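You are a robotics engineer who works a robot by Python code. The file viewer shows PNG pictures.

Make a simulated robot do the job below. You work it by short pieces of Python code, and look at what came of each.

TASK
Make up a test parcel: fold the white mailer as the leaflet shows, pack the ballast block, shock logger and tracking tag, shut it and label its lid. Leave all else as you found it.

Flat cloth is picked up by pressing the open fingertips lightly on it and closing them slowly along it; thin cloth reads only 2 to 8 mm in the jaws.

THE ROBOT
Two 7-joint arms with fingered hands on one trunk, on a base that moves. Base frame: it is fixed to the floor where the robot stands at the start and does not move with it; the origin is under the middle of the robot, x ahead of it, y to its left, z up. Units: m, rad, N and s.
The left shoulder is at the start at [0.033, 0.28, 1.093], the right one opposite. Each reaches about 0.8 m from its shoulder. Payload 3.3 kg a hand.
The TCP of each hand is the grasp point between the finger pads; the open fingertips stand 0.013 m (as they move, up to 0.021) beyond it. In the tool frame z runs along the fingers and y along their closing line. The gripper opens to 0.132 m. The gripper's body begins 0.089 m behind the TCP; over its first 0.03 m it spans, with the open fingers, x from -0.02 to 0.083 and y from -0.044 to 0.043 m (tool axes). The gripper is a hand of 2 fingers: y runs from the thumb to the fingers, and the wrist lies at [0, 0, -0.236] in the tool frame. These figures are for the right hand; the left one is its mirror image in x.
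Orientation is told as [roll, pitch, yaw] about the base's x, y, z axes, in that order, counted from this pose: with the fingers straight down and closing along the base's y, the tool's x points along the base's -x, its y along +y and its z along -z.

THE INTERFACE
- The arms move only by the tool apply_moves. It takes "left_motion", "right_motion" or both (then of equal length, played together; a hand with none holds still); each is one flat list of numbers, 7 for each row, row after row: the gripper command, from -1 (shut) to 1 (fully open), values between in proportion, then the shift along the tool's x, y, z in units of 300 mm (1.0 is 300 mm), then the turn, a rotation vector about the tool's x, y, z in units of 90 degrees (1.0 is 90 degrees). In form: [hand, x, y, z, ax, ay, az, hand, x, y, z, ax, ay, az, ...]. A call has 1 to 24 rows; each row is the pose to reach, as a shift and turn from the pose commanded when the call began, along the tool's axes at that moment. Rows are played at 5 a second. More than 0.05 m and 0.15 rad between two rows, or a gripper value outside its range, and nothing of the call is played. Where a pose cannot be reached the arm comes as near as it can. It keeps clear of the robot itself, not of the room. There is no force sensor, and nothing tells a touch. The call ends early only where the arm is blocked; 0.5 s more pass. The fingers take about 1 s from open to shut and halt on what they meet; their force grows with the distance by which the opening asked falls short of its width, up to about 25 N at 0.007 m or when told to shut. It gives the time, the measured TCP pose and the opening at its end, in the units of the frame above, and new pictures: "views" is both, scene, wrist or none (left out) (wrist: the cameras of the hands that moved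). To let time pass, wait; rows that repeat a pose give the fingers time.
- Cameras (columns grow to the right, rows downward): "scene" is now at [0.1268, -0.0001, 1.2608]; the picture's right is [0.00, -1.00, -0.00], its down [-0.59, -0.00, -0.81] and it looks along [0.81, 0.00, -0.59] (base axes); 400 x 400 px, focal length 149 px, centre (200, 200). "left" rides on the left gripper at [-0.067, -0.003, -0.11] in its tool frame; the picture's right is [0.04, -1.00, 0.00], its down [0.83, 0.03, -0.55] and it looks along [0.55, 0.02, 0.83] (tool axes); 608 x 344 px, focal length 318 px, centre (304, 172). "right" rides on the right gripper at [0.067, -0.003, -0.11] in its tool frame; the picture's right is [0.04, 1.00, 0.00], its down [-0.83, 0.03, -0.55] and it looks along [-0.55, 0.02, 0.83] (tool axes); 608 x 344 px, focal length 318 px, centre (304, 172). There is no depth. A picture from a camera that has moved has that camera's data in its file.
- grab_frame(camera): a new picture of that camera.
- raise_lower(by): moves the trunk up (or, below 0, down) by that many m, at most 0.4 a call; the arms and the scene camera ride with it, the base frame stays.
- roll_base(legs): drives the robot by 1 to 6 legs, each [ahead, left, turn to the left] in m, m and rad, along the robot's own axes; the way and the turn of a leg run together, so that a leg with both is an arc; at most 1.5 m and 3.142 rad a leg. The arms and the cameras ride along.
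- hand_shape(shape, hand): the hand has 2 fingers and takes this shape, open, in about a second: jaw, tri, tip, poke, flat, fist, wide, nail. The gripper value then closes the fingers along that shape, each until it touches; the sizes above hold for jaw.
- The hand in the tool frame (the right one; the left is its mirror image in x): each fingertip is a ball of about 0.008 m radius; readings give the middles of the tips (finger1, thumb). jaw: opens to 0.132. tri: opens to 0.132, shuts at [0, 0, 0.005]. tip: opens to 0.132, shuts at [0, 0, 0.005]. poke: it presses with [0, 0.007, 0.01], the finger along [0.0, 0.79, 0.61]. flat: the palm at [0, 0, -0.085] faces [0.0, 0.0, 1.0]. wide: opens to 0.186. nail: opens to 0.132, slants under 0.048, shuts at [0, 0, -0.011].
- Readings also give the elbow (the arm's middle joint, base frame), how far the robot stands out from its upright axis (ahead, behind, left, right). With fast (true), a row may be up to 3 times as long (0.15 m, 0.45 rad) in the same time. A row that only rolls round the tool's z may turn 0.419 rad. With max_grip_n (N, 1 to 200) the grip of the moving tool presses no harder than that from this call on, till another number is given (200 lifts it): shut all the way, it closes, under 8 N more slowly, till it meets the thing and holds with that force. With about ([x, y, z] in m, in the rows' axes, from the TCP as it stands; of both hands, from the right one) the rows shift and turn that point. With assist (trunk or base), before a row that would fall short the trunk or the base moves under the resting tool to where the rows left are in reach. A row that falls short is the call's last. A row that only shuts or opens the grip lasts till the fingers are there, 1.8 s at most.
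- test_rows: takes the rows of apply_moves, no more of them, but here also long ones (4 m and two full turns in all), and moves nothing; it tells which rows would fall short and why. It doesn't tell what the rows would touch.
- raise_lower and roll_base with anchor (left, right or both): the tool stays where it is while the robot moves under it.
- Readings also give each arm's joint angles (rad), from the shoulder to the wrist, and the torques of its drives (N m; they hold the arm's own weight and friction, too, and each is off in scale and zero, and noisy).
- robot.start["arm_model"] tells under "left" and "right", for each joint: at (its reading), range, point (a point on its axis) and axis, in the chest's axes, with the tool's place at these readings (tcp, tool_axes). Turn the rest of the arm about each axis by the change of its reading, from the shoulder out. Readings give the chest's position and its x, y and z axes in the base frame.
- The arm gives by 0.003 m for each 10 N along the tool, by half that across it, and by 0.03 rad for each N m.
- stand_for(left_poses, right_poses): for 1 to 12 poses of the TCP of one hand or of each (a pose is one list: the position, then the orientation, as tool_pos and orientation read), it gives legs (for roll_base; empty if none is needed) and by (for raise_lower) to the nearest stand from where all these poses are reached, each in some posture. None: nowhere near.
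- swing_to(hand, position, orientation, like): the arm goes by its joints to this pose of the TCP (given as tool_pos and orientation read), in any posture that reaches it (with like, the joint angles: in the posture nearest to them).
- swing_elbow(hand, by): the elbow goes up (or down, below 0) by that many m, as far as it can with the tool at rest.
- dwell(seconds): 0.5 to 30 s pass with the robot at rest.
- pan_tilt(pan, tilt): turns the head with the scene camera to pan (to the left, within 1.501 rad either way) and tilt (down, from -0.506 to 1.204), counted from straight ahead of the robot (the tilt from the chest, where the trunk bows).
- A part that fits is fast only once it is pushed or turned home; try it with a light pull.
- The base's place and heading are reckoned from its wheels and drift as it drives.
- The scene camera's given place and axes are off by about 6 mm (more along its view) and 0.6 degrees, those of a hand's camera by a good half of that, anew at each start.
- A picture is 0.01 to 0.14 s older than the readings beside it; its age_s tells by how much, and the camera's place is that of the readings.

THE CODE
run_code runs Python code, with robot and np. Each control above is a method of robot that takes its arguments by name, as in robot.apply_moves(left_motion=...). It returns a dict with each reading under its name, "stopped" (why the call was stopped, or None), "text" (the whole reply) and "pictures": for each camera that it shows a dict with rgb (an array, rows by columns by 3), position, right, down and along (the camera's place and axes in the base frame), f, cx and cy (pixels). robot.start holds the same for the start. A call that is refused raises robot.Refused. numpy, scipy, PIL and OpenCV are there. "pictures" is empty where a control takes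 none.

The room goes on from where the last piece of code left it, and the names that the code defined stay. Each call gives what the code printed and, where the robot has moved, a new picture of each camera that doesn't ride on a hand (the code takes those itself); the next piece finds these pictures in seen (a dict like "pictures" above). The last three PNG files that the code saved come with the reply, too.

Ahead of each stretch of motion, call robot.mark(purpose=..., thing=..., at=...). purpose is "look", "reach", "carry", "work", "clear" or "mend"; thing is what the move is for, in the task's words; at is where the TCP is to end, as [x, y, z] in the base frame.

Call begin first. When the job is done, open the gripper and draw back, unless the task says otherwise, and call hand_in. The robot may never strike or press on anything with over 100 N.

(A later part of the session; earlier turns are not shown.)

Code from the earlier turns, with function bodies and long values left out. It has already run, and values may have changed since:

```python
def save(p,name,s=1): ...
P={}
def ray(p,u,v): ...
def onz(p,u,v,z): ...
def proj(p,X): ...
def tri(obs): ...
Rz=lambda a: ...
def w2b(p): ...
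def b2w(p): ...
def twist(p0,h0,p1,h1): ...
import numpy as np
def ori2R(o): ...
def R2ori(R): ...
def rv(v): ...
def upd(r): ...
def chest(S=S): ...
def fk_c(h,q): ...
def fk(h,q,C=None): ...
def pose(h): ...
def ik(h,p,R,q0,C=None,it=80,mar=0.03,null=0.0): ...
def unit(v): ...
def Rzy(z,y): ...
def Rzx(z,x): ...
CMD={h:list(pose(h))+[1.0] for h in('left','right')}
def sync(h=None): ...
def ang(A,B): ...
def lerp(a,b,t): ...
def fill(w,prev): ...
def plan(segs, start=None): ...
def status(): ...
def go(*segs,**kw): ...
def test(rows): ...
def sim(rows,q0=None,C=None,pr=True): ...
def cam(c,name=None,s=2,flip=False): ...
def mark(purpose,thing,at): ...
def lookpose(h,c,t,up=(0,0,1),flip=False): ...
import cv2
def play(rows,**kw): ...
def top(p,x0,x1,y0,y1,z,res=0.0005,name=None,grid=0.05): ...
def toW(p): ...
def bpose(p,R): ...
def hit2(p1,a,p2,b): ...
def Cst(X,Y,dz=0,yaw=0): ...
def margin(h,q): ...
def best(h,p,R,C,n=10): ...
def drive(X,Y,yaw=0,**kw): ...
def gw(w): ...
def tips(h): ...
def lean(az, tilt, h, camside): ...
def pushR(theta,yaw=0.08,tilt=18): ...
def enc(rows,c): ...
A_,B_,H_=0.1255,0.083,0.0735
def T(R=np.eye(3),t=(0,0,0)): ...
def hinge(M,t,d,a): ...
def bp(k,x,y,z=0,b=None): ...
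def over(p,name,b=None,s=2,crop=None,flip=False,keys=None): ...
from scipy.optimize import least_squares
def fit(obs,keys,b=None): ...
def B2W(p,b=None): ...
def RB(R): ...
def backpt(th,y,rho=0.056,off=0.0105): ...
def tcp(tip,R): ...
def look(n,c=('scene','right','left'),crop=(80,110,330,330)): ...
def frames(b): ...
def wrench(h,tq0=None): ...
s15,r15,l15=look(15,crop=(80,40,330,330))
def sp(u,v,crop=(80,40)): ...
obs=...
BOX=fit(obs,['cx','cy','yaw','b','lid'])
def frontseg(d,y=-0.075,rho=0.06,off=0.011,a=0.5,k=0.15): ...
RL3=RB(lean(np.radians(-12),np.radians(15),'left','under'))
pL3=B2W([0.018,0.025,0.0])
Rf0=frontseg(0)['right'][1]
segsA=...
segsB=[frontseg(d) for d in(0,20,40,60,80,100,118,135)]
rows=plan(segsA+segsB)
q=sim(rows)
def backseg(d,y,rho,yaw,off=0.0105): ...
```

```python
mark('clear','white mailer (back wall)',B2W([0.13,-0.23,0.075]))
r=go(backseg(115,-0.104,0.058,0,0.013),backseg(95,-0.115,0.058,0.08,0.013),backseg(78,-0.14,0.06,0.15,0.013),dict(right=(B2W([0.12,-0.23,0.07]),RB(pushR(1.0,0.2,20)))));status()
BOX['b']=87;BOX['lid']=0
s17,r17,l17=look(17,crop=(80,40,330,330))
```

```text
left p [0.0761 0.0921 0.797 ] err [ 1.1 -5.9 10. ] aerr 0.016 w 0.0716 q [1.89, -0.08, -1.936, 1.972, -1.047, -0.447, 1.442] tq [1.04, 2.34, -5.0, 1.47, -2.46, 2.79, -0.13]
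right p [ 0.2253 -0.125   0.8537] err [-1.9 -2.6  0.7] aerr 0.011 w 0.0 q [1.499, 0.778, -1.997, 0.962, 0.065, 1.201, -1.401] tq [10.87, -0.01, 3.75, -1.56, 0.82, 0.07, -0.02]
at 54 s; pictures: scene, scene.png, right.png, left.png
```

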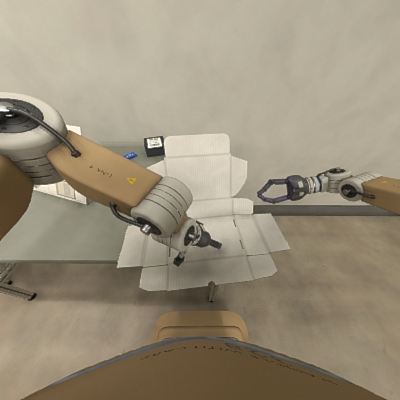

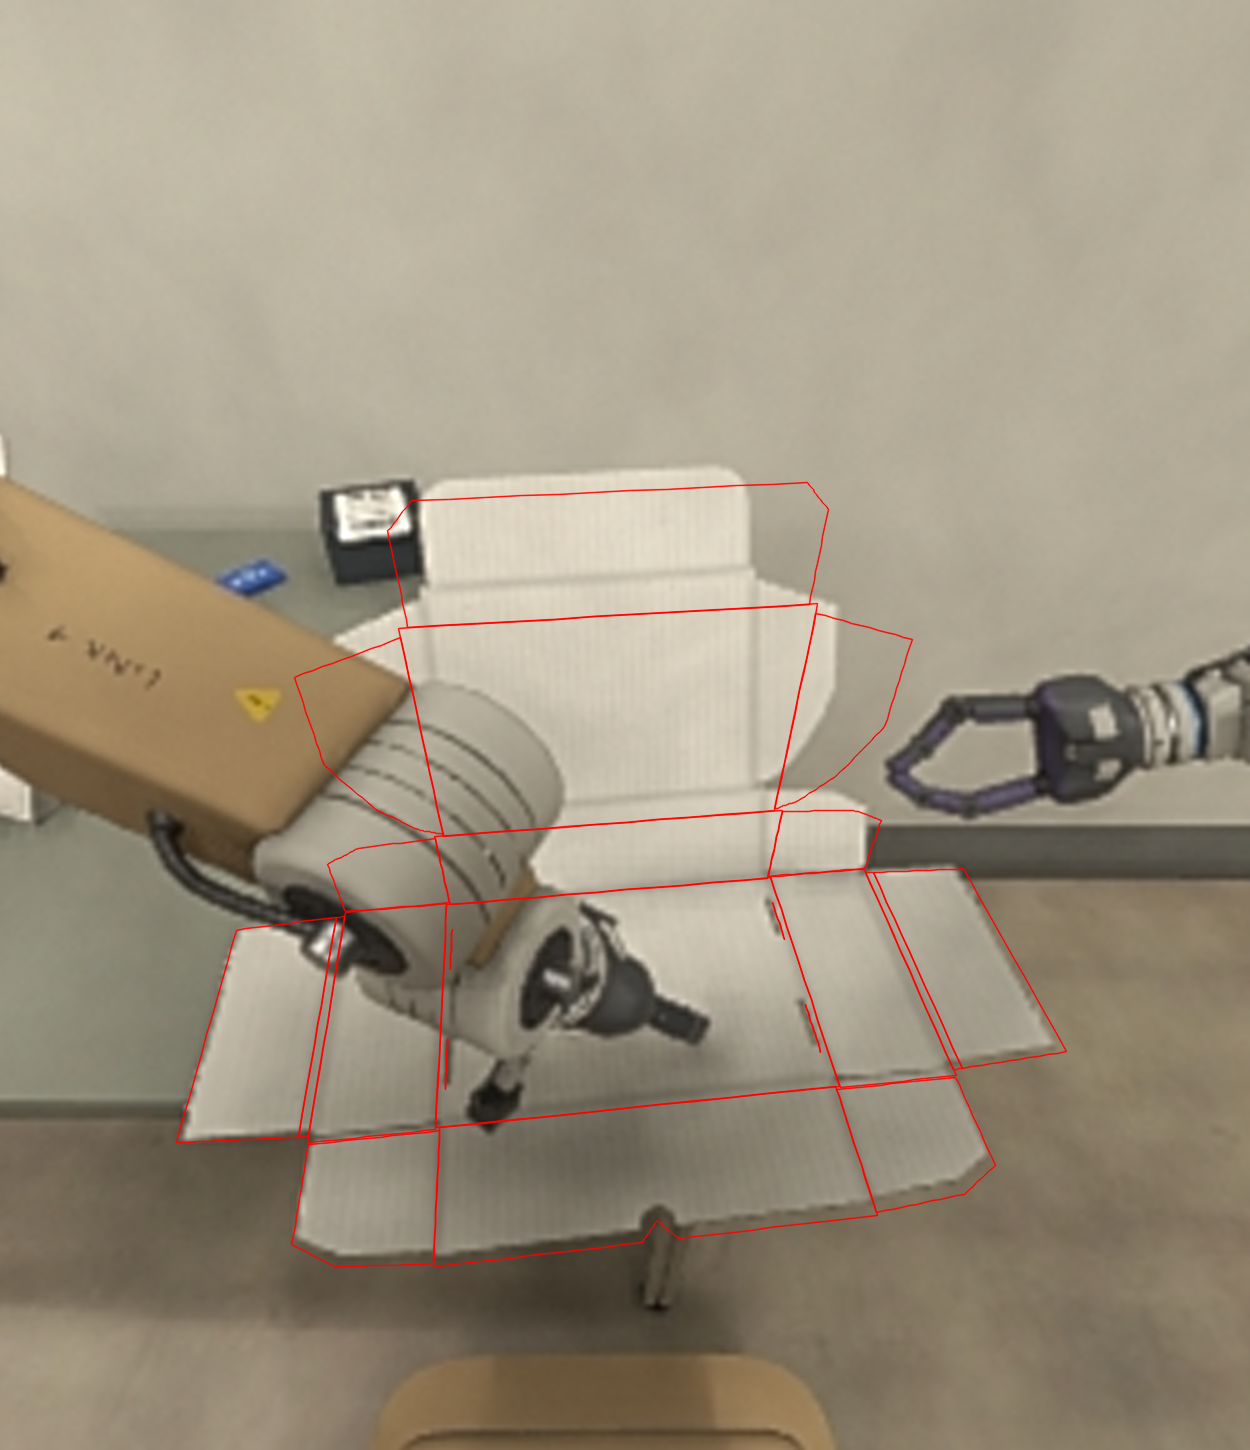

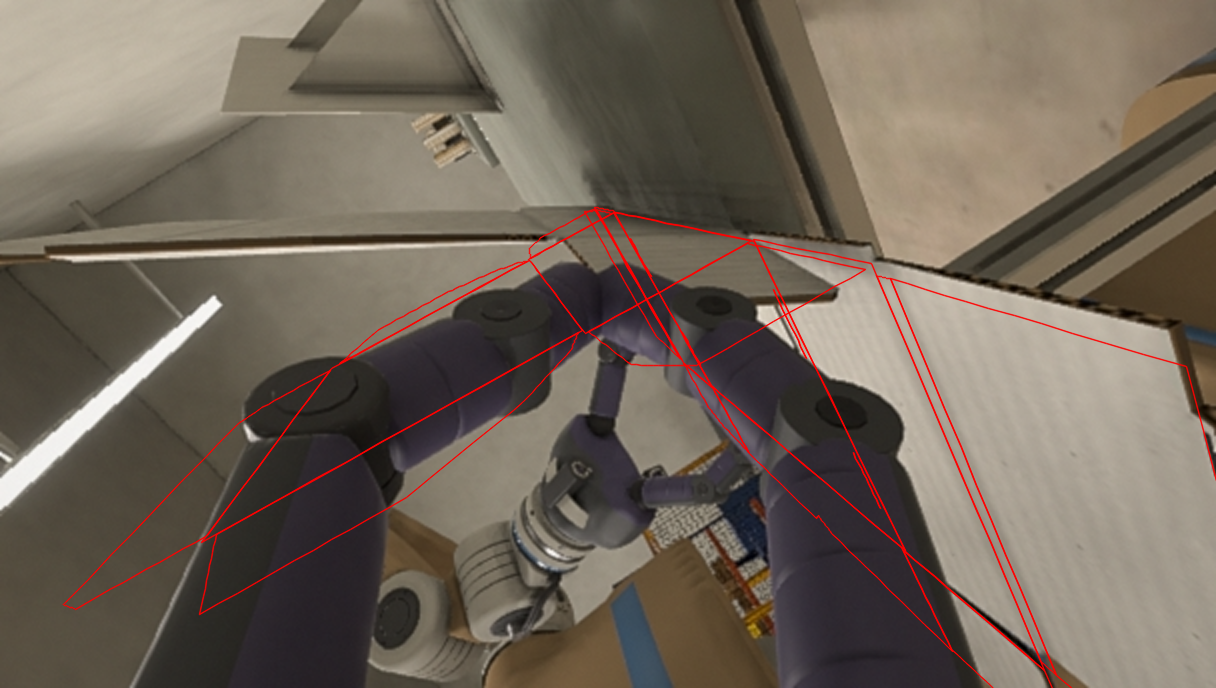

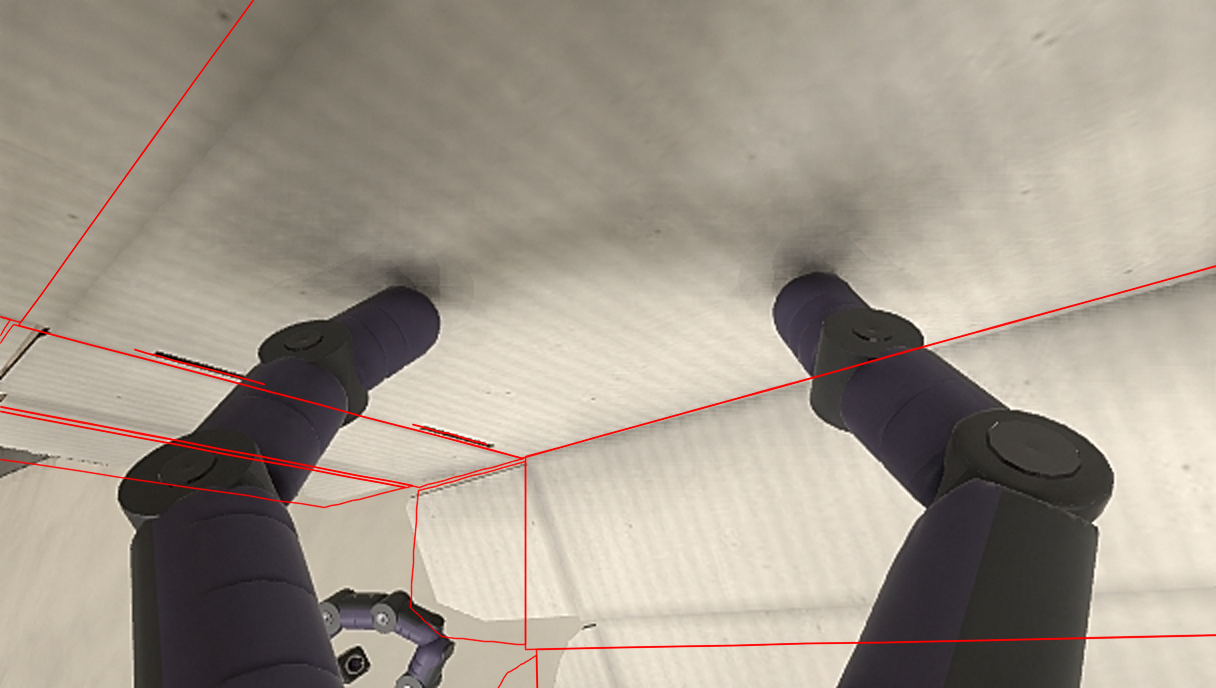

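```python
obs=[(l17,2,'base',-.043,-.1207,(196,362)),(l17,2,'base',.043,-.1207,(456,438)),(l17,2,'b',H_,-.117,(597,625)),
(s17,5,'base',-.043,-.1207,sp(809,1022)),(s17,5,'base',.043,-.1207,sp(773,915)),(s17,5,'il',-.076,.072,sp(184,1140)),(s17,5,'f',-.0635,0,sp(659,1207)),(s17,5,'base',-.083,.125,sp(438,1124)),
(s17,5,'lid',.162,-.117,sp(755,568)),(s17,5,'lid',.162,.117,sp(420,588)),(s17,5,'b',H_,-.117,sp(757,787)),(r17,2,'dr',.135,-.063,(48,252)),(r17,2,'ebr',.002,-.0775,(835,296))]
BOX=fit(obs,['cx','cy','yaw','b','lid','ebr','dr'])
over(s17,'scene.png',s=5,crop=(80,110,330,330));over(r17,'right.png')
```

```text
{'cx': 0.0811, 'cy': 0.0984, 'yaw': 0.1185, 'b': 62.497, 'lid': -5.9598, 'ebr': 7.2739, 'dr': -1.2007} res [ 3.9  0.8  0.7 -3.3  1.8  0.2 -0.1  1.6 -0.1  1.5 -3.4  3.8 -0.7  4.1 -1.3  2.9 -1.2 -0.6 -2.  -0.3 -0.6  0.8 -1.3  0.2  7.2  0.8]
at 54 s; pictures: scene.png, right.png
```

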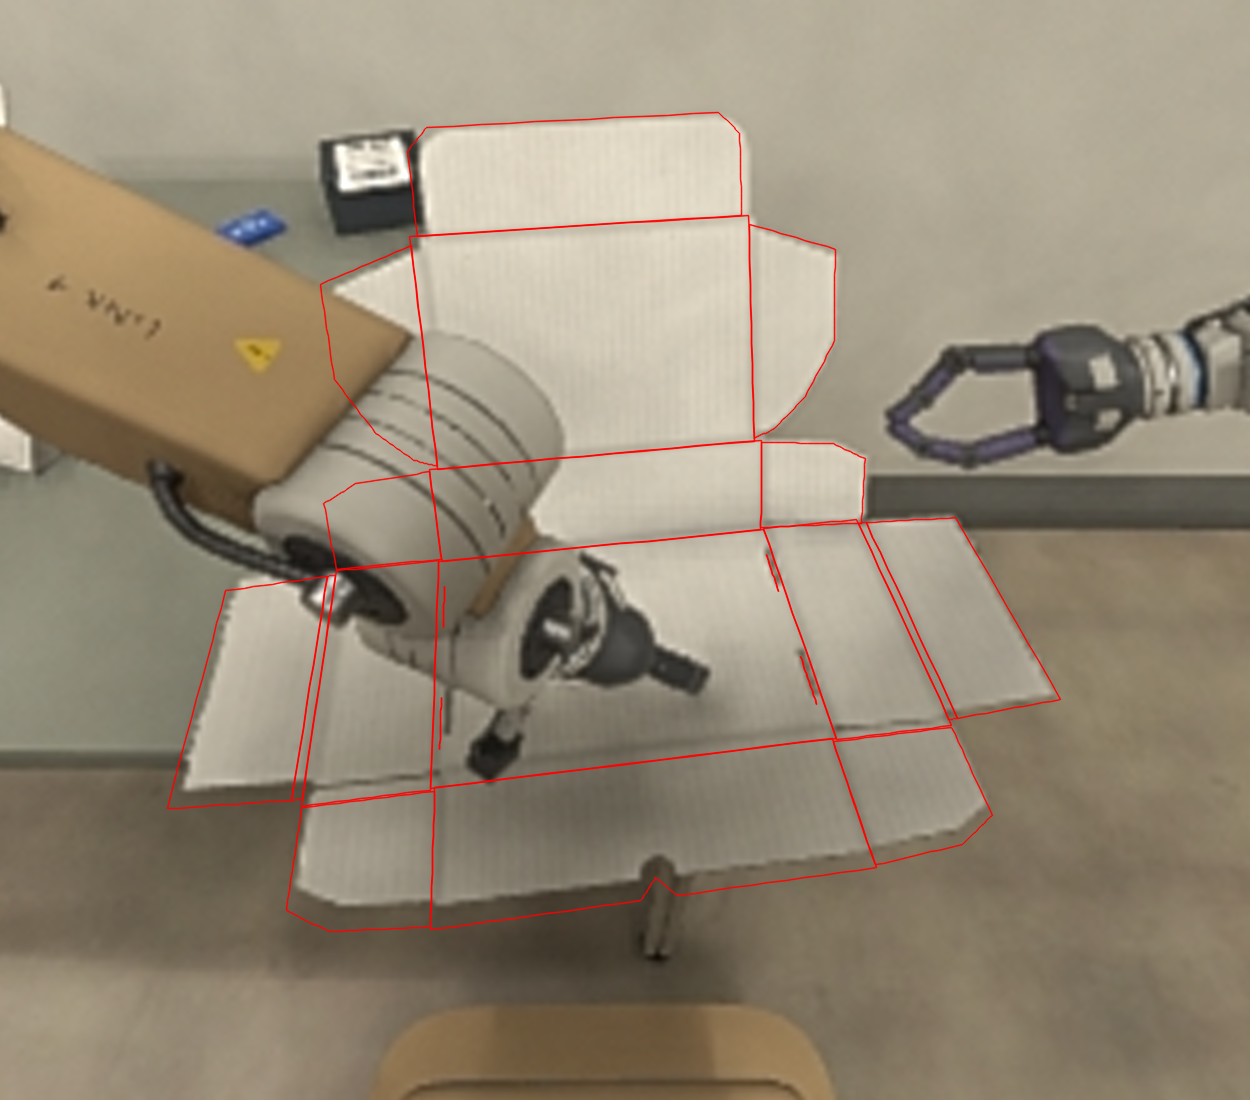

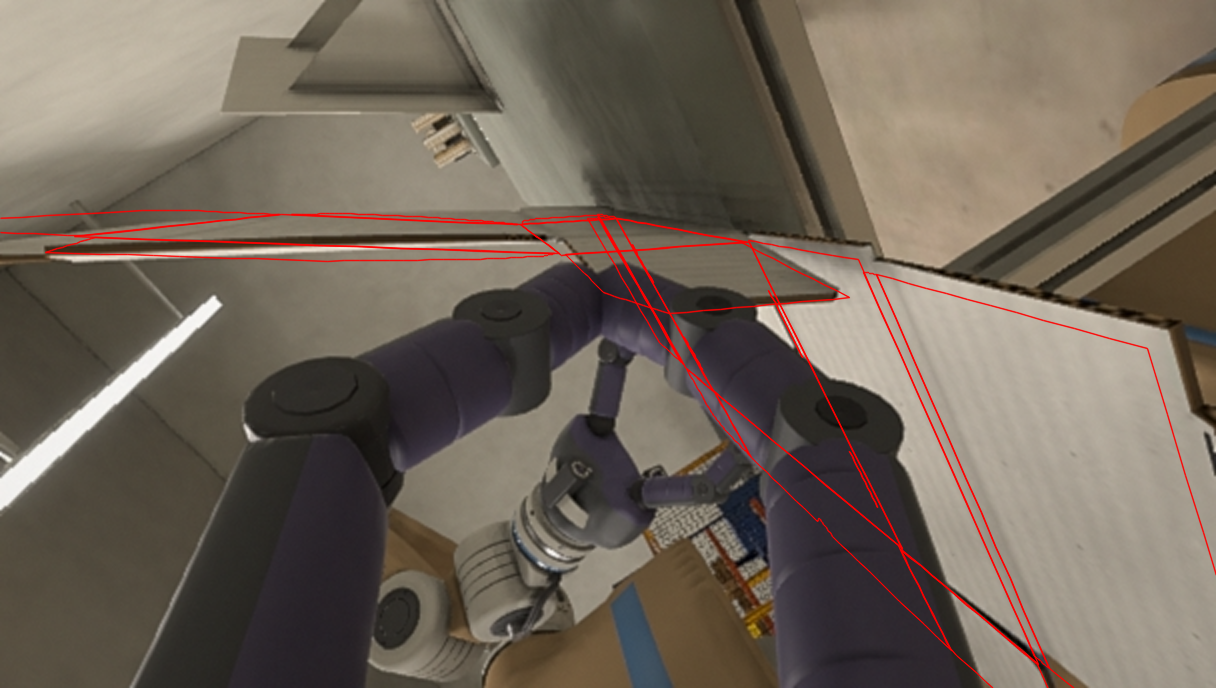

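```python
BOX.update(cx=0.086,cy=0.096,yaw=0.10)
RL3=RB(lean(np.radians(-10),np.radians(15),'left','under'))
pL3=B2W([0.028,0.025,0.0])
def frontseg(d,y=-0.075,rho=0.06,off=0.011,a=0.5,k=0.15):
    th=np.radians(d);u=np.array([-np.cos(th),0,np.sin(th)]);n=np.array([np.sin(th),0,np.cos(th)])
    R=RB(Rzx(-a*u+np.array([0,0.86,0])+k*n,-n))
    tip=B2W(np.array([-B_,y,0])+rho*u-off*n)
    return dict(right=(tcp(tip,R),R))
Rf0=frontseg(0)['right'][1]
segsA=[dict(right=(B2W([0.07,-0.24,0.08]),RB(pushR(0.75,0.25,18))),left=(np.r_[CMD['left'][0][:2],0.81],),n=2),
 dict(right=(B2W([-0.11,-0.24,0.06]),RB(pushR(0.1,0.4,12))),left=(np.r_[pL3[:2],0.808],RL3)),
 dict(right=(B2W([-0.19,-0.17,0.005]),RB(pushR(0,0.5,0))),left=(np.r_[pL3[:2],0.798],)),
 dict(right=(B2W([-0.178,-0.125,-0.028]),Rf0),left=(np.r_[pL3[:2],0.790],)),
 frontseg(0,off=0.022)]
segsB=[frontseg(d) for d in(0,20,40,60,80,100,118)]+[frontseg(133,a=0.42,k=0.22),frontseg(147,a=0.34,k=0.32),frontseg(160,a=0.26,k=0.42)]
rows=plan(segsA+segsB);q=sim(rows);test(rows)
mark('reach','white mailer (under the front wall)',frontseg(0,off=0.022)['right'][0])
r=go(*segsA);status()
s18,r18,l18=look(18)
```

```text
right maxerr 0.0002 at 38/41 qend [ 1.56  0.8  -1.95  1.7  -0.37  0.67  2.11]
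left maxerr 0.0001 at 0/41 qend [ 1.87 -0.17 -1.92  1.52 -1.21 -0.01  1.62]
every row is in reach
left fingertips at the last pose, as now bent (base frame): [[0.438, 0.423, 0.783], [0.515, 0.468, 0.783]]
right fingertips at the last pose, as now bent (base frame): [[0.364, 0.425, 0.817], [0.355, 0.429, 0.814]]
left p [0.1144 0.1207 0.7969] err [ 3.  -3.   6.9] aerr 0.008 w 0.0686 q [1.89, -0.171, -1.904, 1.525, -1.218, -0.002, 1.632] tq [3.87, 1.34, 0.47, 0.84, 0.03, 0.62, -0.05]
right p [-0.0523  0.0013  0.7606] err [-1.5 -1.3  0.3] aerr 0.007 w 0.0 q [0.538, 0.894, -2.014, 1.77, 0.93, 0.625, -0.888] tq [3.99, 3.29, 0.95, 3.12, 0.64, 0.37, 0.02]
at 57 s; pictures: scene, scene.png, right.png, left.png
```

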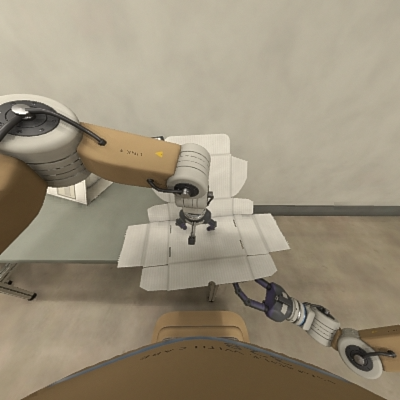

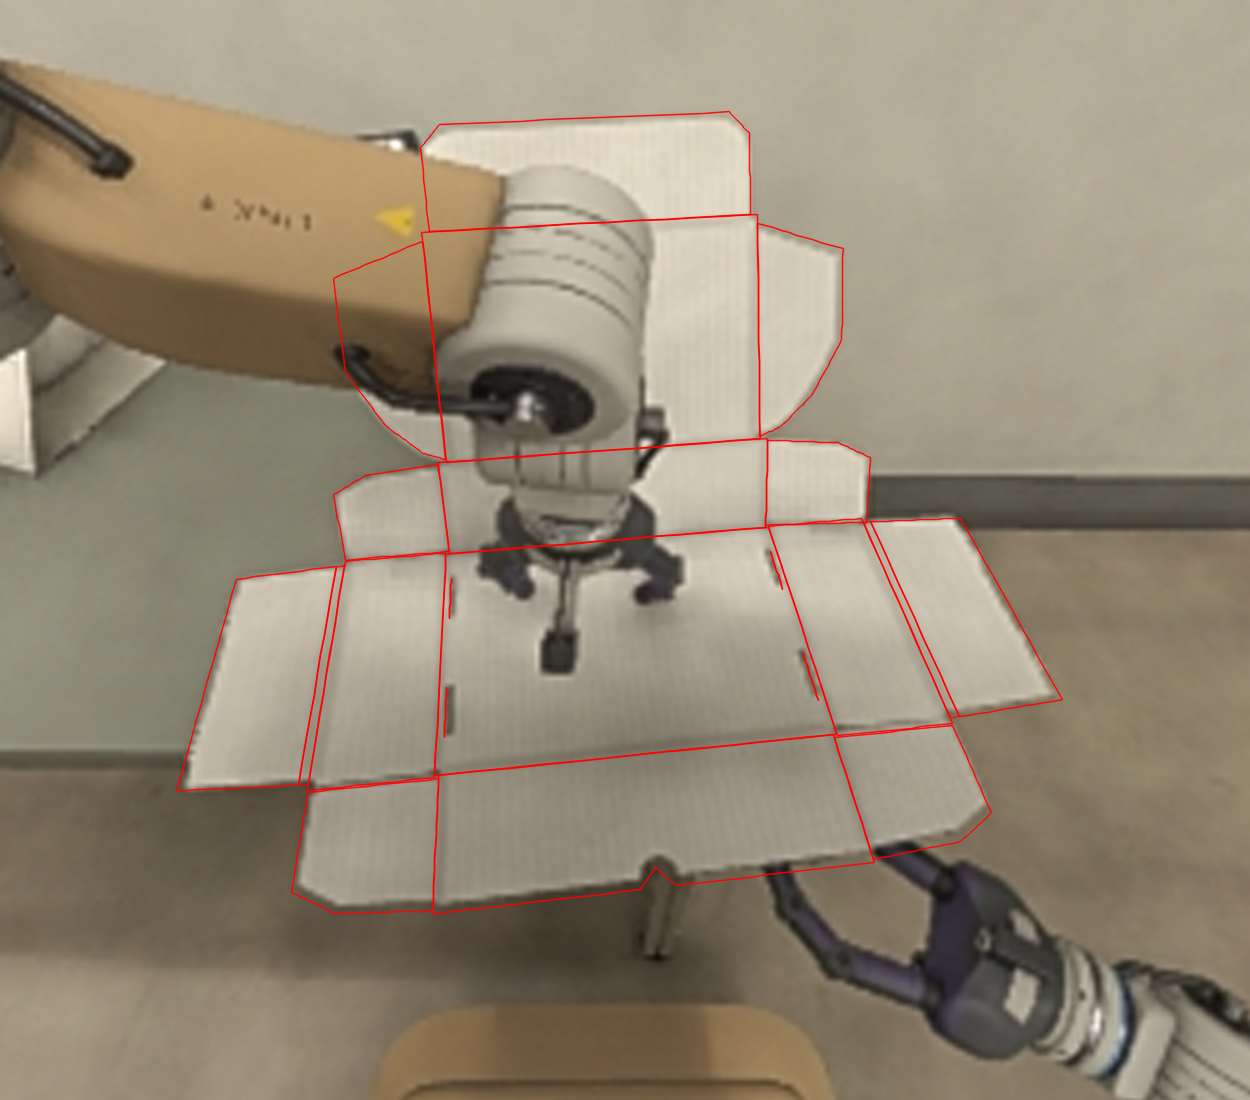

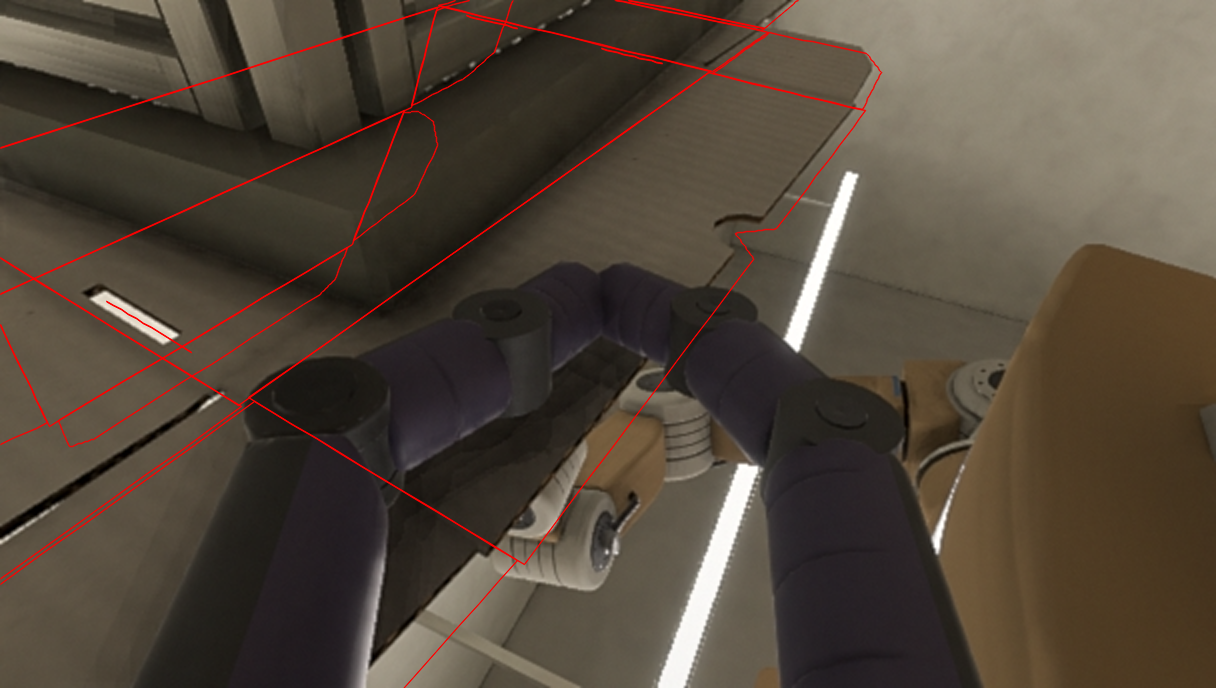

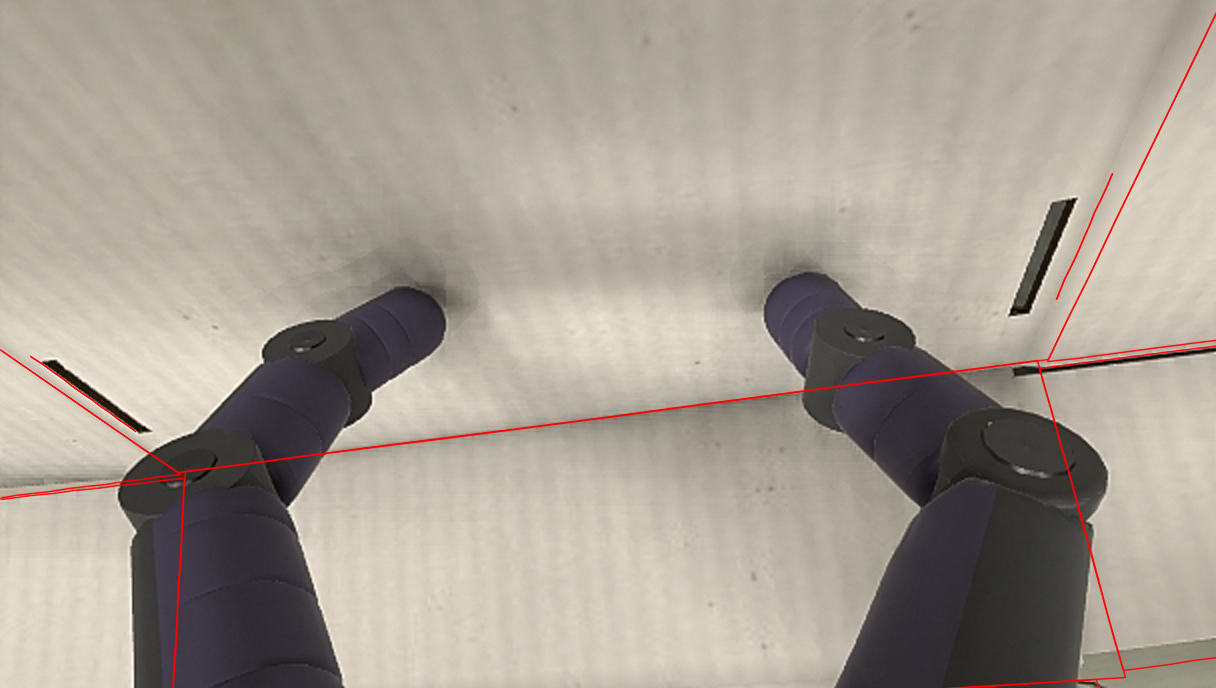

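```python
BOX.update(cx=0.089,cy=0.095)
segsB=[frontseg(d) for d in(0,20,40,60,80,100,118)]+[frontseg(133,a=0.42,k=0.22),frontseg(147,a=0.34,k=0.32),frontseg(161,a=0.26,k=0.42)]
mark('work','white mailer (fold up the front wall)',segsB[-1]['right'][0])
r=go(*segsB);status()
BOX['f']=160
s19,r19,l19=look(19)
```

```text
left p [0.1149 0.1209 0.7967] err [ 3.6 -2.8  6.7] aerr 0.013 w 0.0693 q [1.885, -0.169, -1.908, 1.52, -1.213, -0.007, 1.628] tq [3.04, -0.08, 1.78, 2.61, 0.32, 1.7, -0.07]
right p [0.0626 0.0137 0.828 ] err [-5.2  0.6 12.6] aerr 0.030 w 0.0 q [1.419, 0.822, -1.674, 1.688, -0.614, 0.684, 2.009] tq [5.6, 2.7, -1.14, -8.94, -1.1, -4.61, 0.35]
at 63 s; pictures: scene, scene.png, right.png, left.png
```

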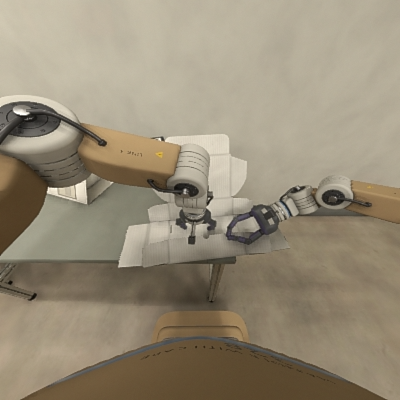

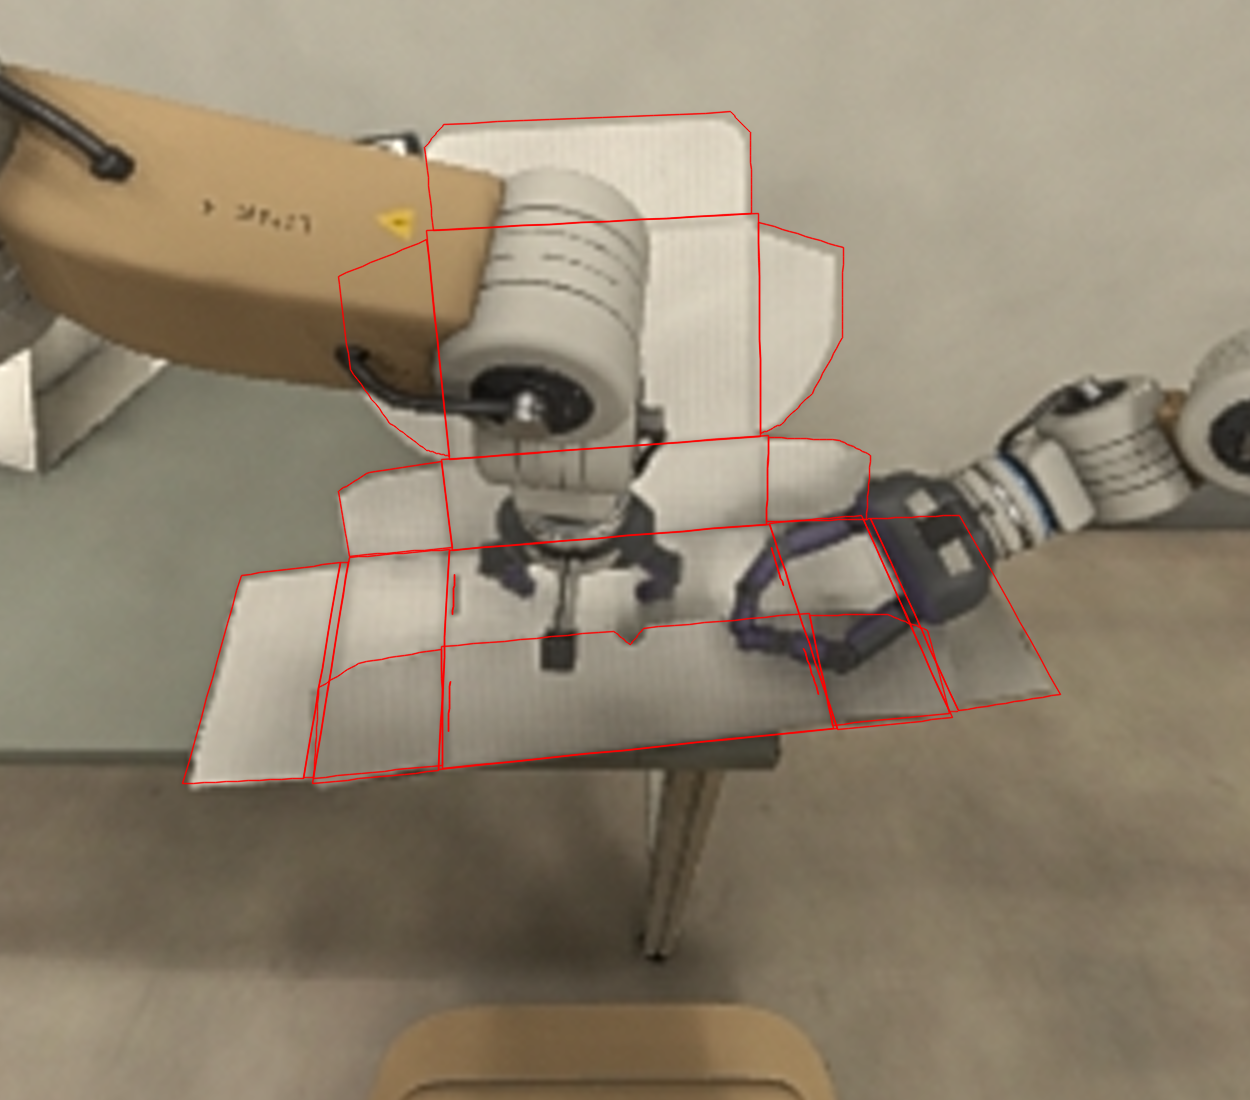

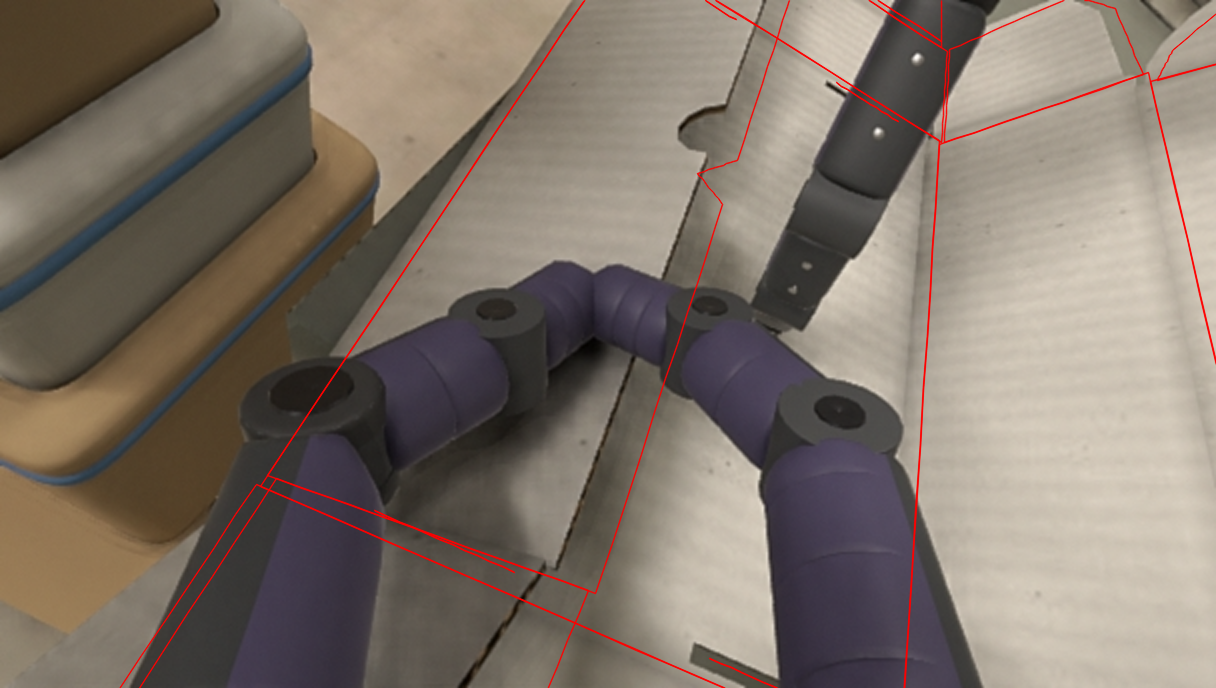

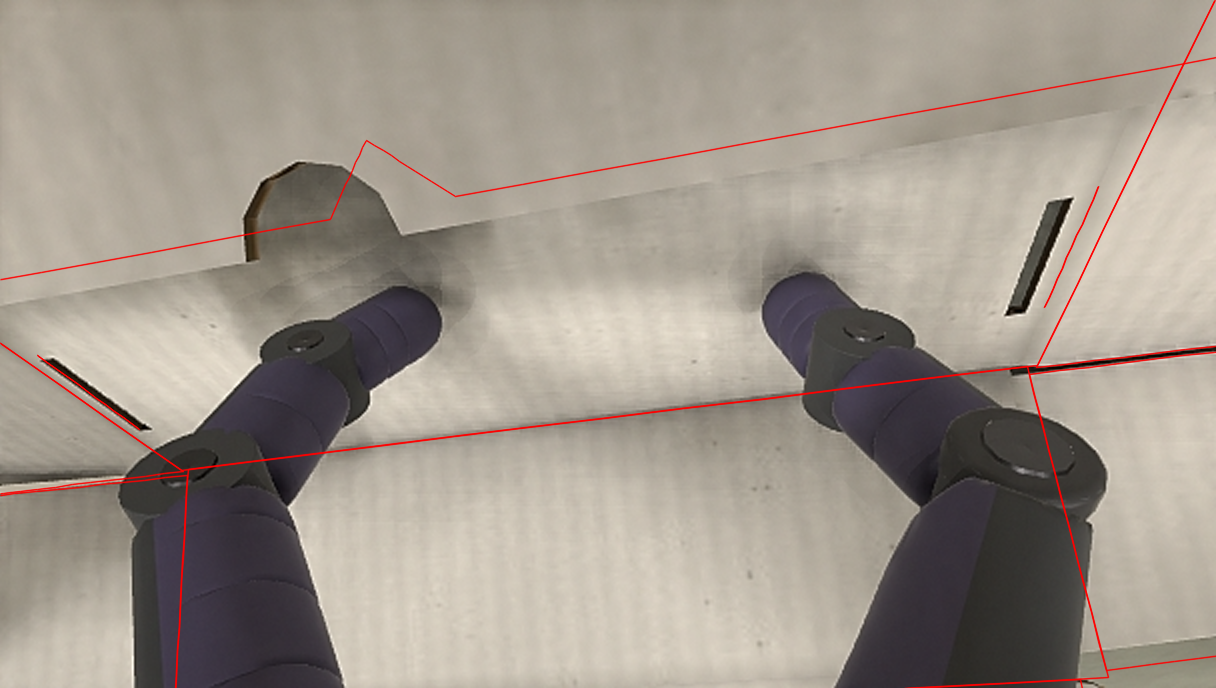

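```python
mark('clear','white mailer (front wall)',B2W([-0.16,-0.14,0.07]))
segs=[frontseg(135,a=0.4,k=0.3,off=0.014),frontseg(110,a=0.42,k=0.25,off=0.014),frontseg(85,a=0.42,k=0.25,off=0.016,y=-0.085)]
Rr=segs[-1]['right'][1]
segs.append(dict(right=(B2W([-0.145,-0.14,0.06]),)))
r=go(*segs);status()
BOX['f']=80
s20,r20,l20=look(20)
```

```text
left p [0.1149 0.1213 0.797 ] err [ 3.6 -2.4  7. ] aerr 0.011 w 0.0707 q [1.883, -0.168, -1.908, 1.525, -1.213, -0.009, 1.63] tq [3.33, -0.53, 1.42, 1.18, 0.7, 1.01, -0.03]
right p [-0.0413 -0.0607  0.8445] err [-0.  -1.9  1.5] aerr 0.003 w 0.0 q [1.183, 1.529, -1.792, 2.4, -0.188, 0.271, 0.642] tq [3.98, 1.67, 3.6, 1.75, 0.77, 0.36, 0.06]
at 66 s; pictures: scene, scene.png, right.png, left.png
```

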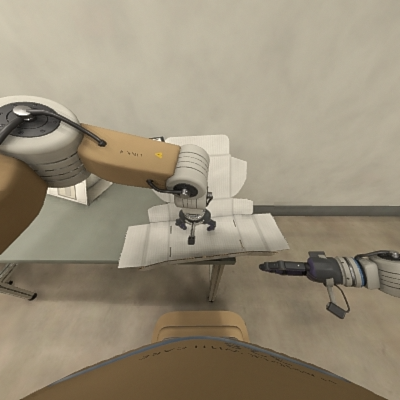

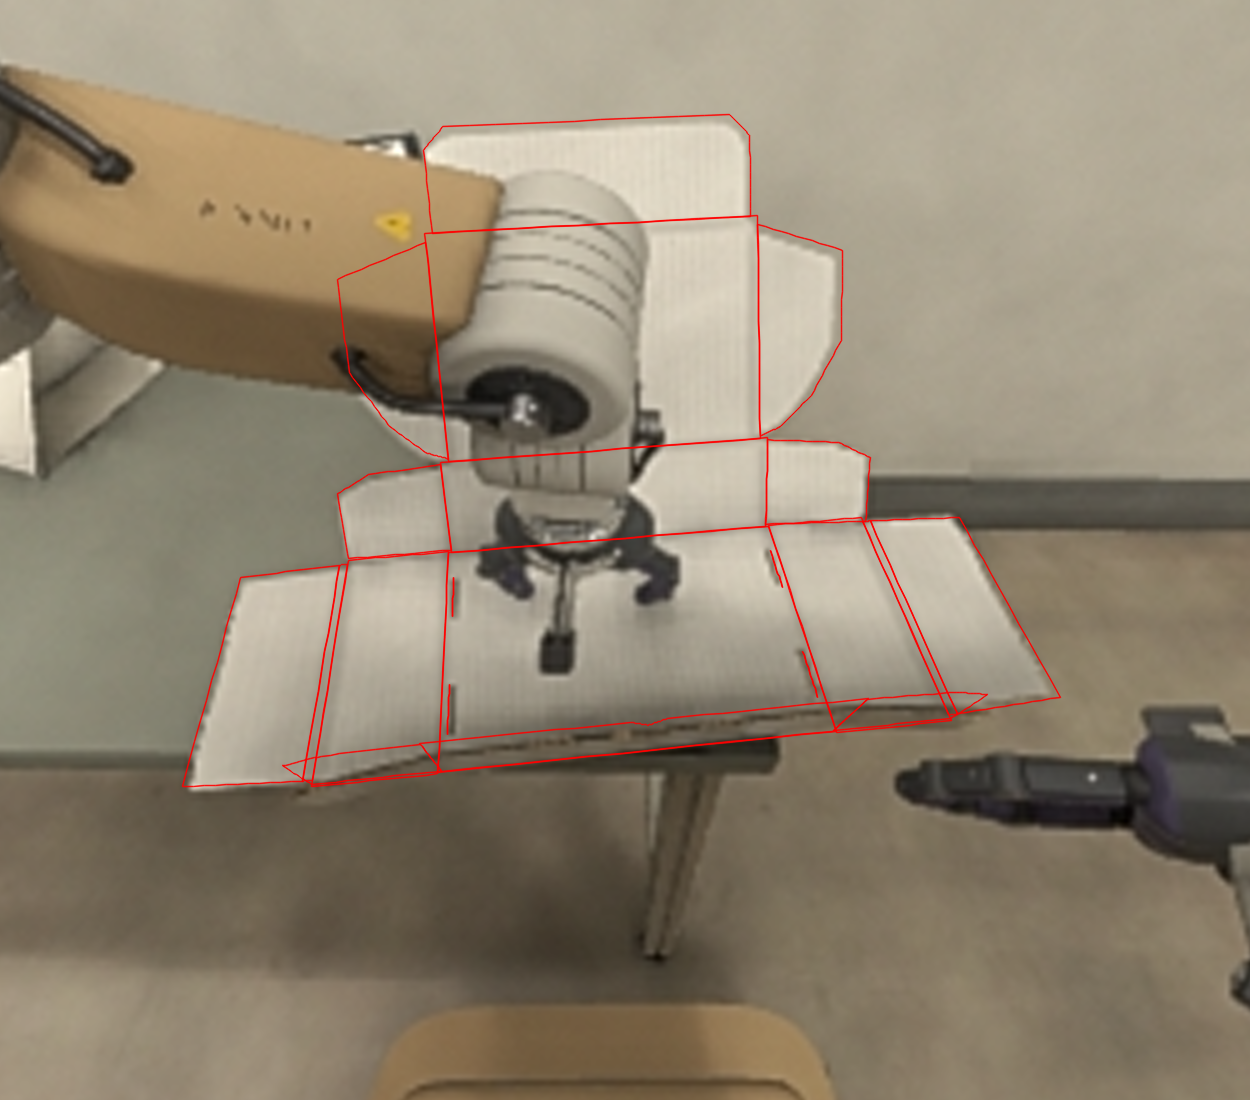

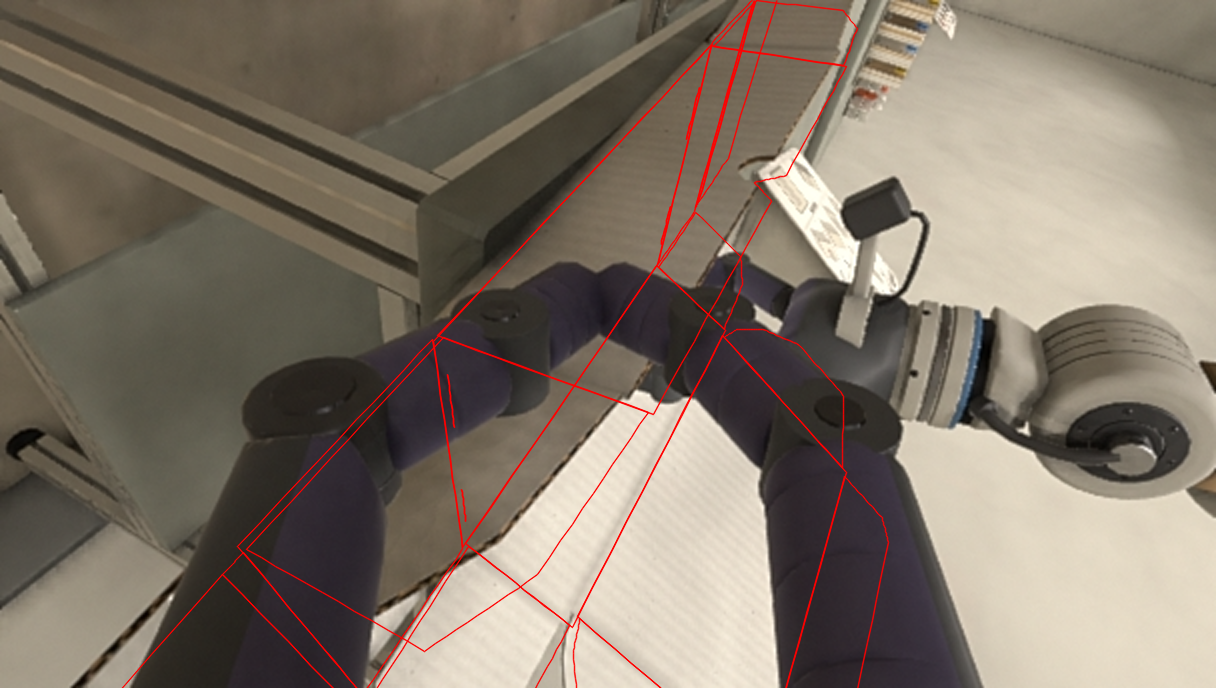

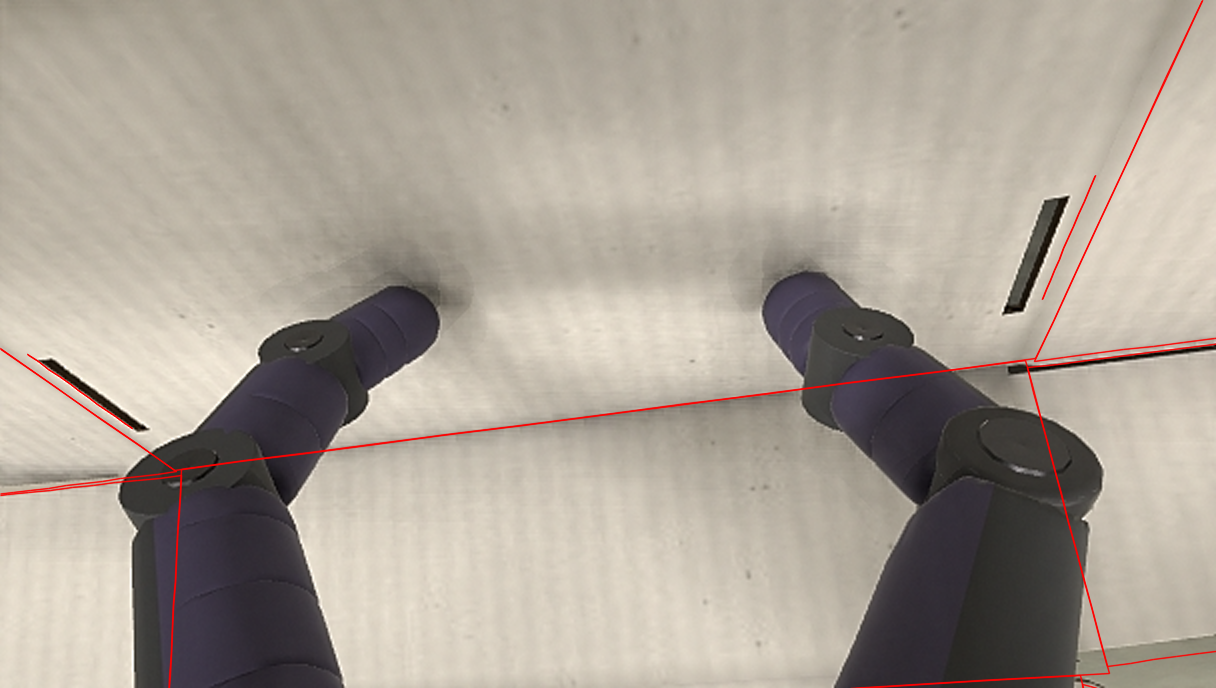

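```python
def blob(p,u,v,rx,ry):
    g=p['rgb'].astype(float).mean(2);x0=max(0,int(u-rx));y0=max(0,int(v-ry));w=g[y0:int(v+ry)+1,x0:int(u+rx)+1]
    bg=np.percentile(w,75);lo=w.min();m=np.clip((bg-w)/(bg-lo)*2.2-0.35,0,1)
    n,lab=cv2.connectedComponents((m>0.1).astype(np.uint8))
    yy,xx=np.mgrid[:w.shape[0],:w.shape[1]]
    d=(xx+x0+.5-u)**2+(yy+y0+.5-v)**2;d[lab==0]=1e9;k=lab.flat[d.argmin()];m=m*(lab==k)
    return (m*(xx+x0+.5)).sum()/m.sum(),(m*(yy+y0+.5)).sum()/m.sum()
RF,RBk,LF,LB=(-1,-1),(1,-1),(-1,1),(1,1)
raw=[(0,'r6',LF,1159,447,14,14),(0,'r6',LB,1096,535,9,10),(0,'r6',RF,802,425,8,13),(0,'r6',RBk,774,517,7,11),
(0,'l6',LF,248,80,20,20),(0,'l6',LB,361,204,13,13),(0,'l7',LB,1137,97,14,33),(0,'l7',RF,120,285,37,17),(0,'r7',RF,657,145,15,7),(0,'r7',RBk,528,98,15,7),(0,'l8',RF,95,352,40,15),
(0,'s6',LF,401*2/3,657*2/3,3,5),(0,'s6',LB,422*2/3,608*2/3,3,4),(0,'s6',RF,589*2/3,661*2/3,2,5),(0,'s6',RBk,591*2/3,612*2/3,2,4),
(1,'r9',RF,745,143,17,8),(1,'r9',RBk,596,91,17,8),(1,'l9',RF,592,362,23,14),(1,'l9',RBk,724,436,14,9),
(2,'l11',RF,147,332,34,14),(2,'l11',LB,1108,213,12,24),(2,'l12',RF,118,354,38,15),(2,'l12',LB,1166,235,16,26),
(3,'l17',RBk,456,438,21,8),(3,'l18',RBk,97,396,30,21),(3,'l18',LB,1043,257,20,33),(3,'l20',RBk,93,395,30,21),(3,'l20',LB,1036,256,20,33)]
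OB=[]
for k,n,sl,u,v,rx,ry in raw:
    uv=blob(P[n],u/2,v/2,rx,ry);OB.append((k,n,sl,uv))
for n in('s18','s20'):
    for sl,(u,v) in((RF,(809,672)),(RBk,(773,565)),(LF,(449,709)),(LB,(452,603))):
        OB.append((3,n,sl,blob(P[n],(u+400)/5,(v+550)/5,3,6)))
OB.append((3,'r18',RF,(131/2,316/2)))
def corr(p,c):
    A=np.c_[p['right'],p['down'],p['along']];A2=A@rv(c[3:]);q=dict(p)
    q['position']=p['position']+A@c[:3];q['right'],q['down'],q['along']=A2.T;return q
def res(v):
    C=dict(l=v[:6],r=v[6:12],s=v[12:18]);z,sx,sy=v[18:21];ps=v[21:].reshape(-1,3);out=[]
    for k,n,sl,uv in OB:
        X=np.r_[ps[k,:2],z-(0.003 if n=='r18' else 0)]+Rz(ps[k,2])@[sl[0]*sx,sl[1]*sy,0];p=corr(P[n],C[n[0]])
        d=np.linalg.norm(X-p['position']);sig=np.hypot(0.4,0.0008*p['f']/d)
        out+=list((proj(p,X)-uv)/sig)
    return np.r_[out,v[:12]/np.tile([.003]*3+[.006]*3,2),v[12:18]/np.array([.005]*3+[.01]*3),(z-0.7845)/0.001]
v0=np.r_[np.zeros(18),0.784,0.043,0.12,0.207,0.245,-0.035,0.153,0.19,0,0.086,0.08,-0.06,0.088,0.095,0.1]
o=least_squares(res,v0,x_scale=0.01,loss='soft_l1');v=o.x
print(v[:18].reshape(3,6),v[18:21],v[21:].reshape(-1,3))
for ob,e in zip(OB,res(v)[:2*len(OB)].reshape(-1,2)): print(ob[:3],np.round(e,1),end='; ')
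```

```text
[[ 0.0006 -0.0008 -0.0047  0.0008 -0.0006 -0.0059]
 [ 0.0001  0.0012  0.0002  0.0006 -0.0017 -0.0019]
 [ 0.0031 -0.0014 -0.0005 -0.0027  0.0011  0.0071]] [0.7835 0.0435 0.1197] [[ 0.2036  0.2448 -0.0332]
 [ 0.1521  0.1896  0.0057]
 [ 0.0832  0.0791 -0.0611]
 [ 0.0874  0.0929  0.1021]]
(0, 'r6', (-1, 1)) [ 0.3 -0. ]; (0, 'r6', (1, 1)) [-0.3  0. ]; (0, 'r6', (-1, -1)) [ 0.2 -0.1]; (0, 'r6', (1, -1)) [-0.1 -0.1]; (0, 'l6', (-1, 1)) [-0.6 -0.1]; (0, 'l6', (1, 1)) [0.3 0. ]; (0, 'l7', (1, 1)) [-0.2 -0.1]; (0, 'l7', (-1, -1)) [3.7 0.3]; (0, 'r7', (-1, -1)) [0.1 0.4]; (0, 'r7', (1, -1)) [-0.5 -0.1]; (0, 'l8', (-1, -1)) [-1.8  0.1]; (0, 's6', (-1, 1)) [-0.1 -0.8]; (0, 's6', (1, 1)) [-0.1 -0.5]; (0, 's6', (-1, -1)) [-0.1  0.7]; (0, 's6', (1, -1)) [-0.7  0.1]; (1, 'r9', (-1, -1)) [0.4 0.3]; (1, 'r9', (1, -1)) [-0.5 -0.5]; (1, 'l9', (-1, -1)) [-0.1 -0.1]; (1, 'l9', (1, -1)) [ 0.1 -0.5]; (2, 'l11', (-1, -1)) [0.8 0. ]; (2, 'l11', (1, 1)) [ 0.3 -0.4]; (2, 'l12', (-1, -1)) [-0.3 -0.7]; (2, 'l12', (1, 1)) [-0.7  0. ]; (3, 'l17', (1, -1)) [0.4 0.6]; (3, 'l18', (1, -1)) [0.6 2.4]; (3, 'l18', (1, 1)) [-0.1  1.9]; (3, 'l20', (1, -1)) [-1.8 -0.8]; (3, 'l20', (1, 1)) [ 0.8 -0.7]; (3, 's18', (-1, -1)) [ 0.1 -0.5]; (3, 's18', (1, -1)) [0.3 1.2]; (3, 's18', (-1, 1)) [ 0.1 -0.4]; (3, 's18', (1, 1)) [-0.   1.9]; (3, 's20', (-1, -1)) [ 0.4 -5.1]; (3, 's20', (1, -1)) [0.4 2.7]; (3, 's20', (-1, 1)) [ 0.2 -3.6]; (3, 's20', (1, 1)) [-0.5  1.2]; (3, 'r18', (-1, -1)) [0.3 0.1];
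at 66 s; pictures: none, as the robot has not moved
```

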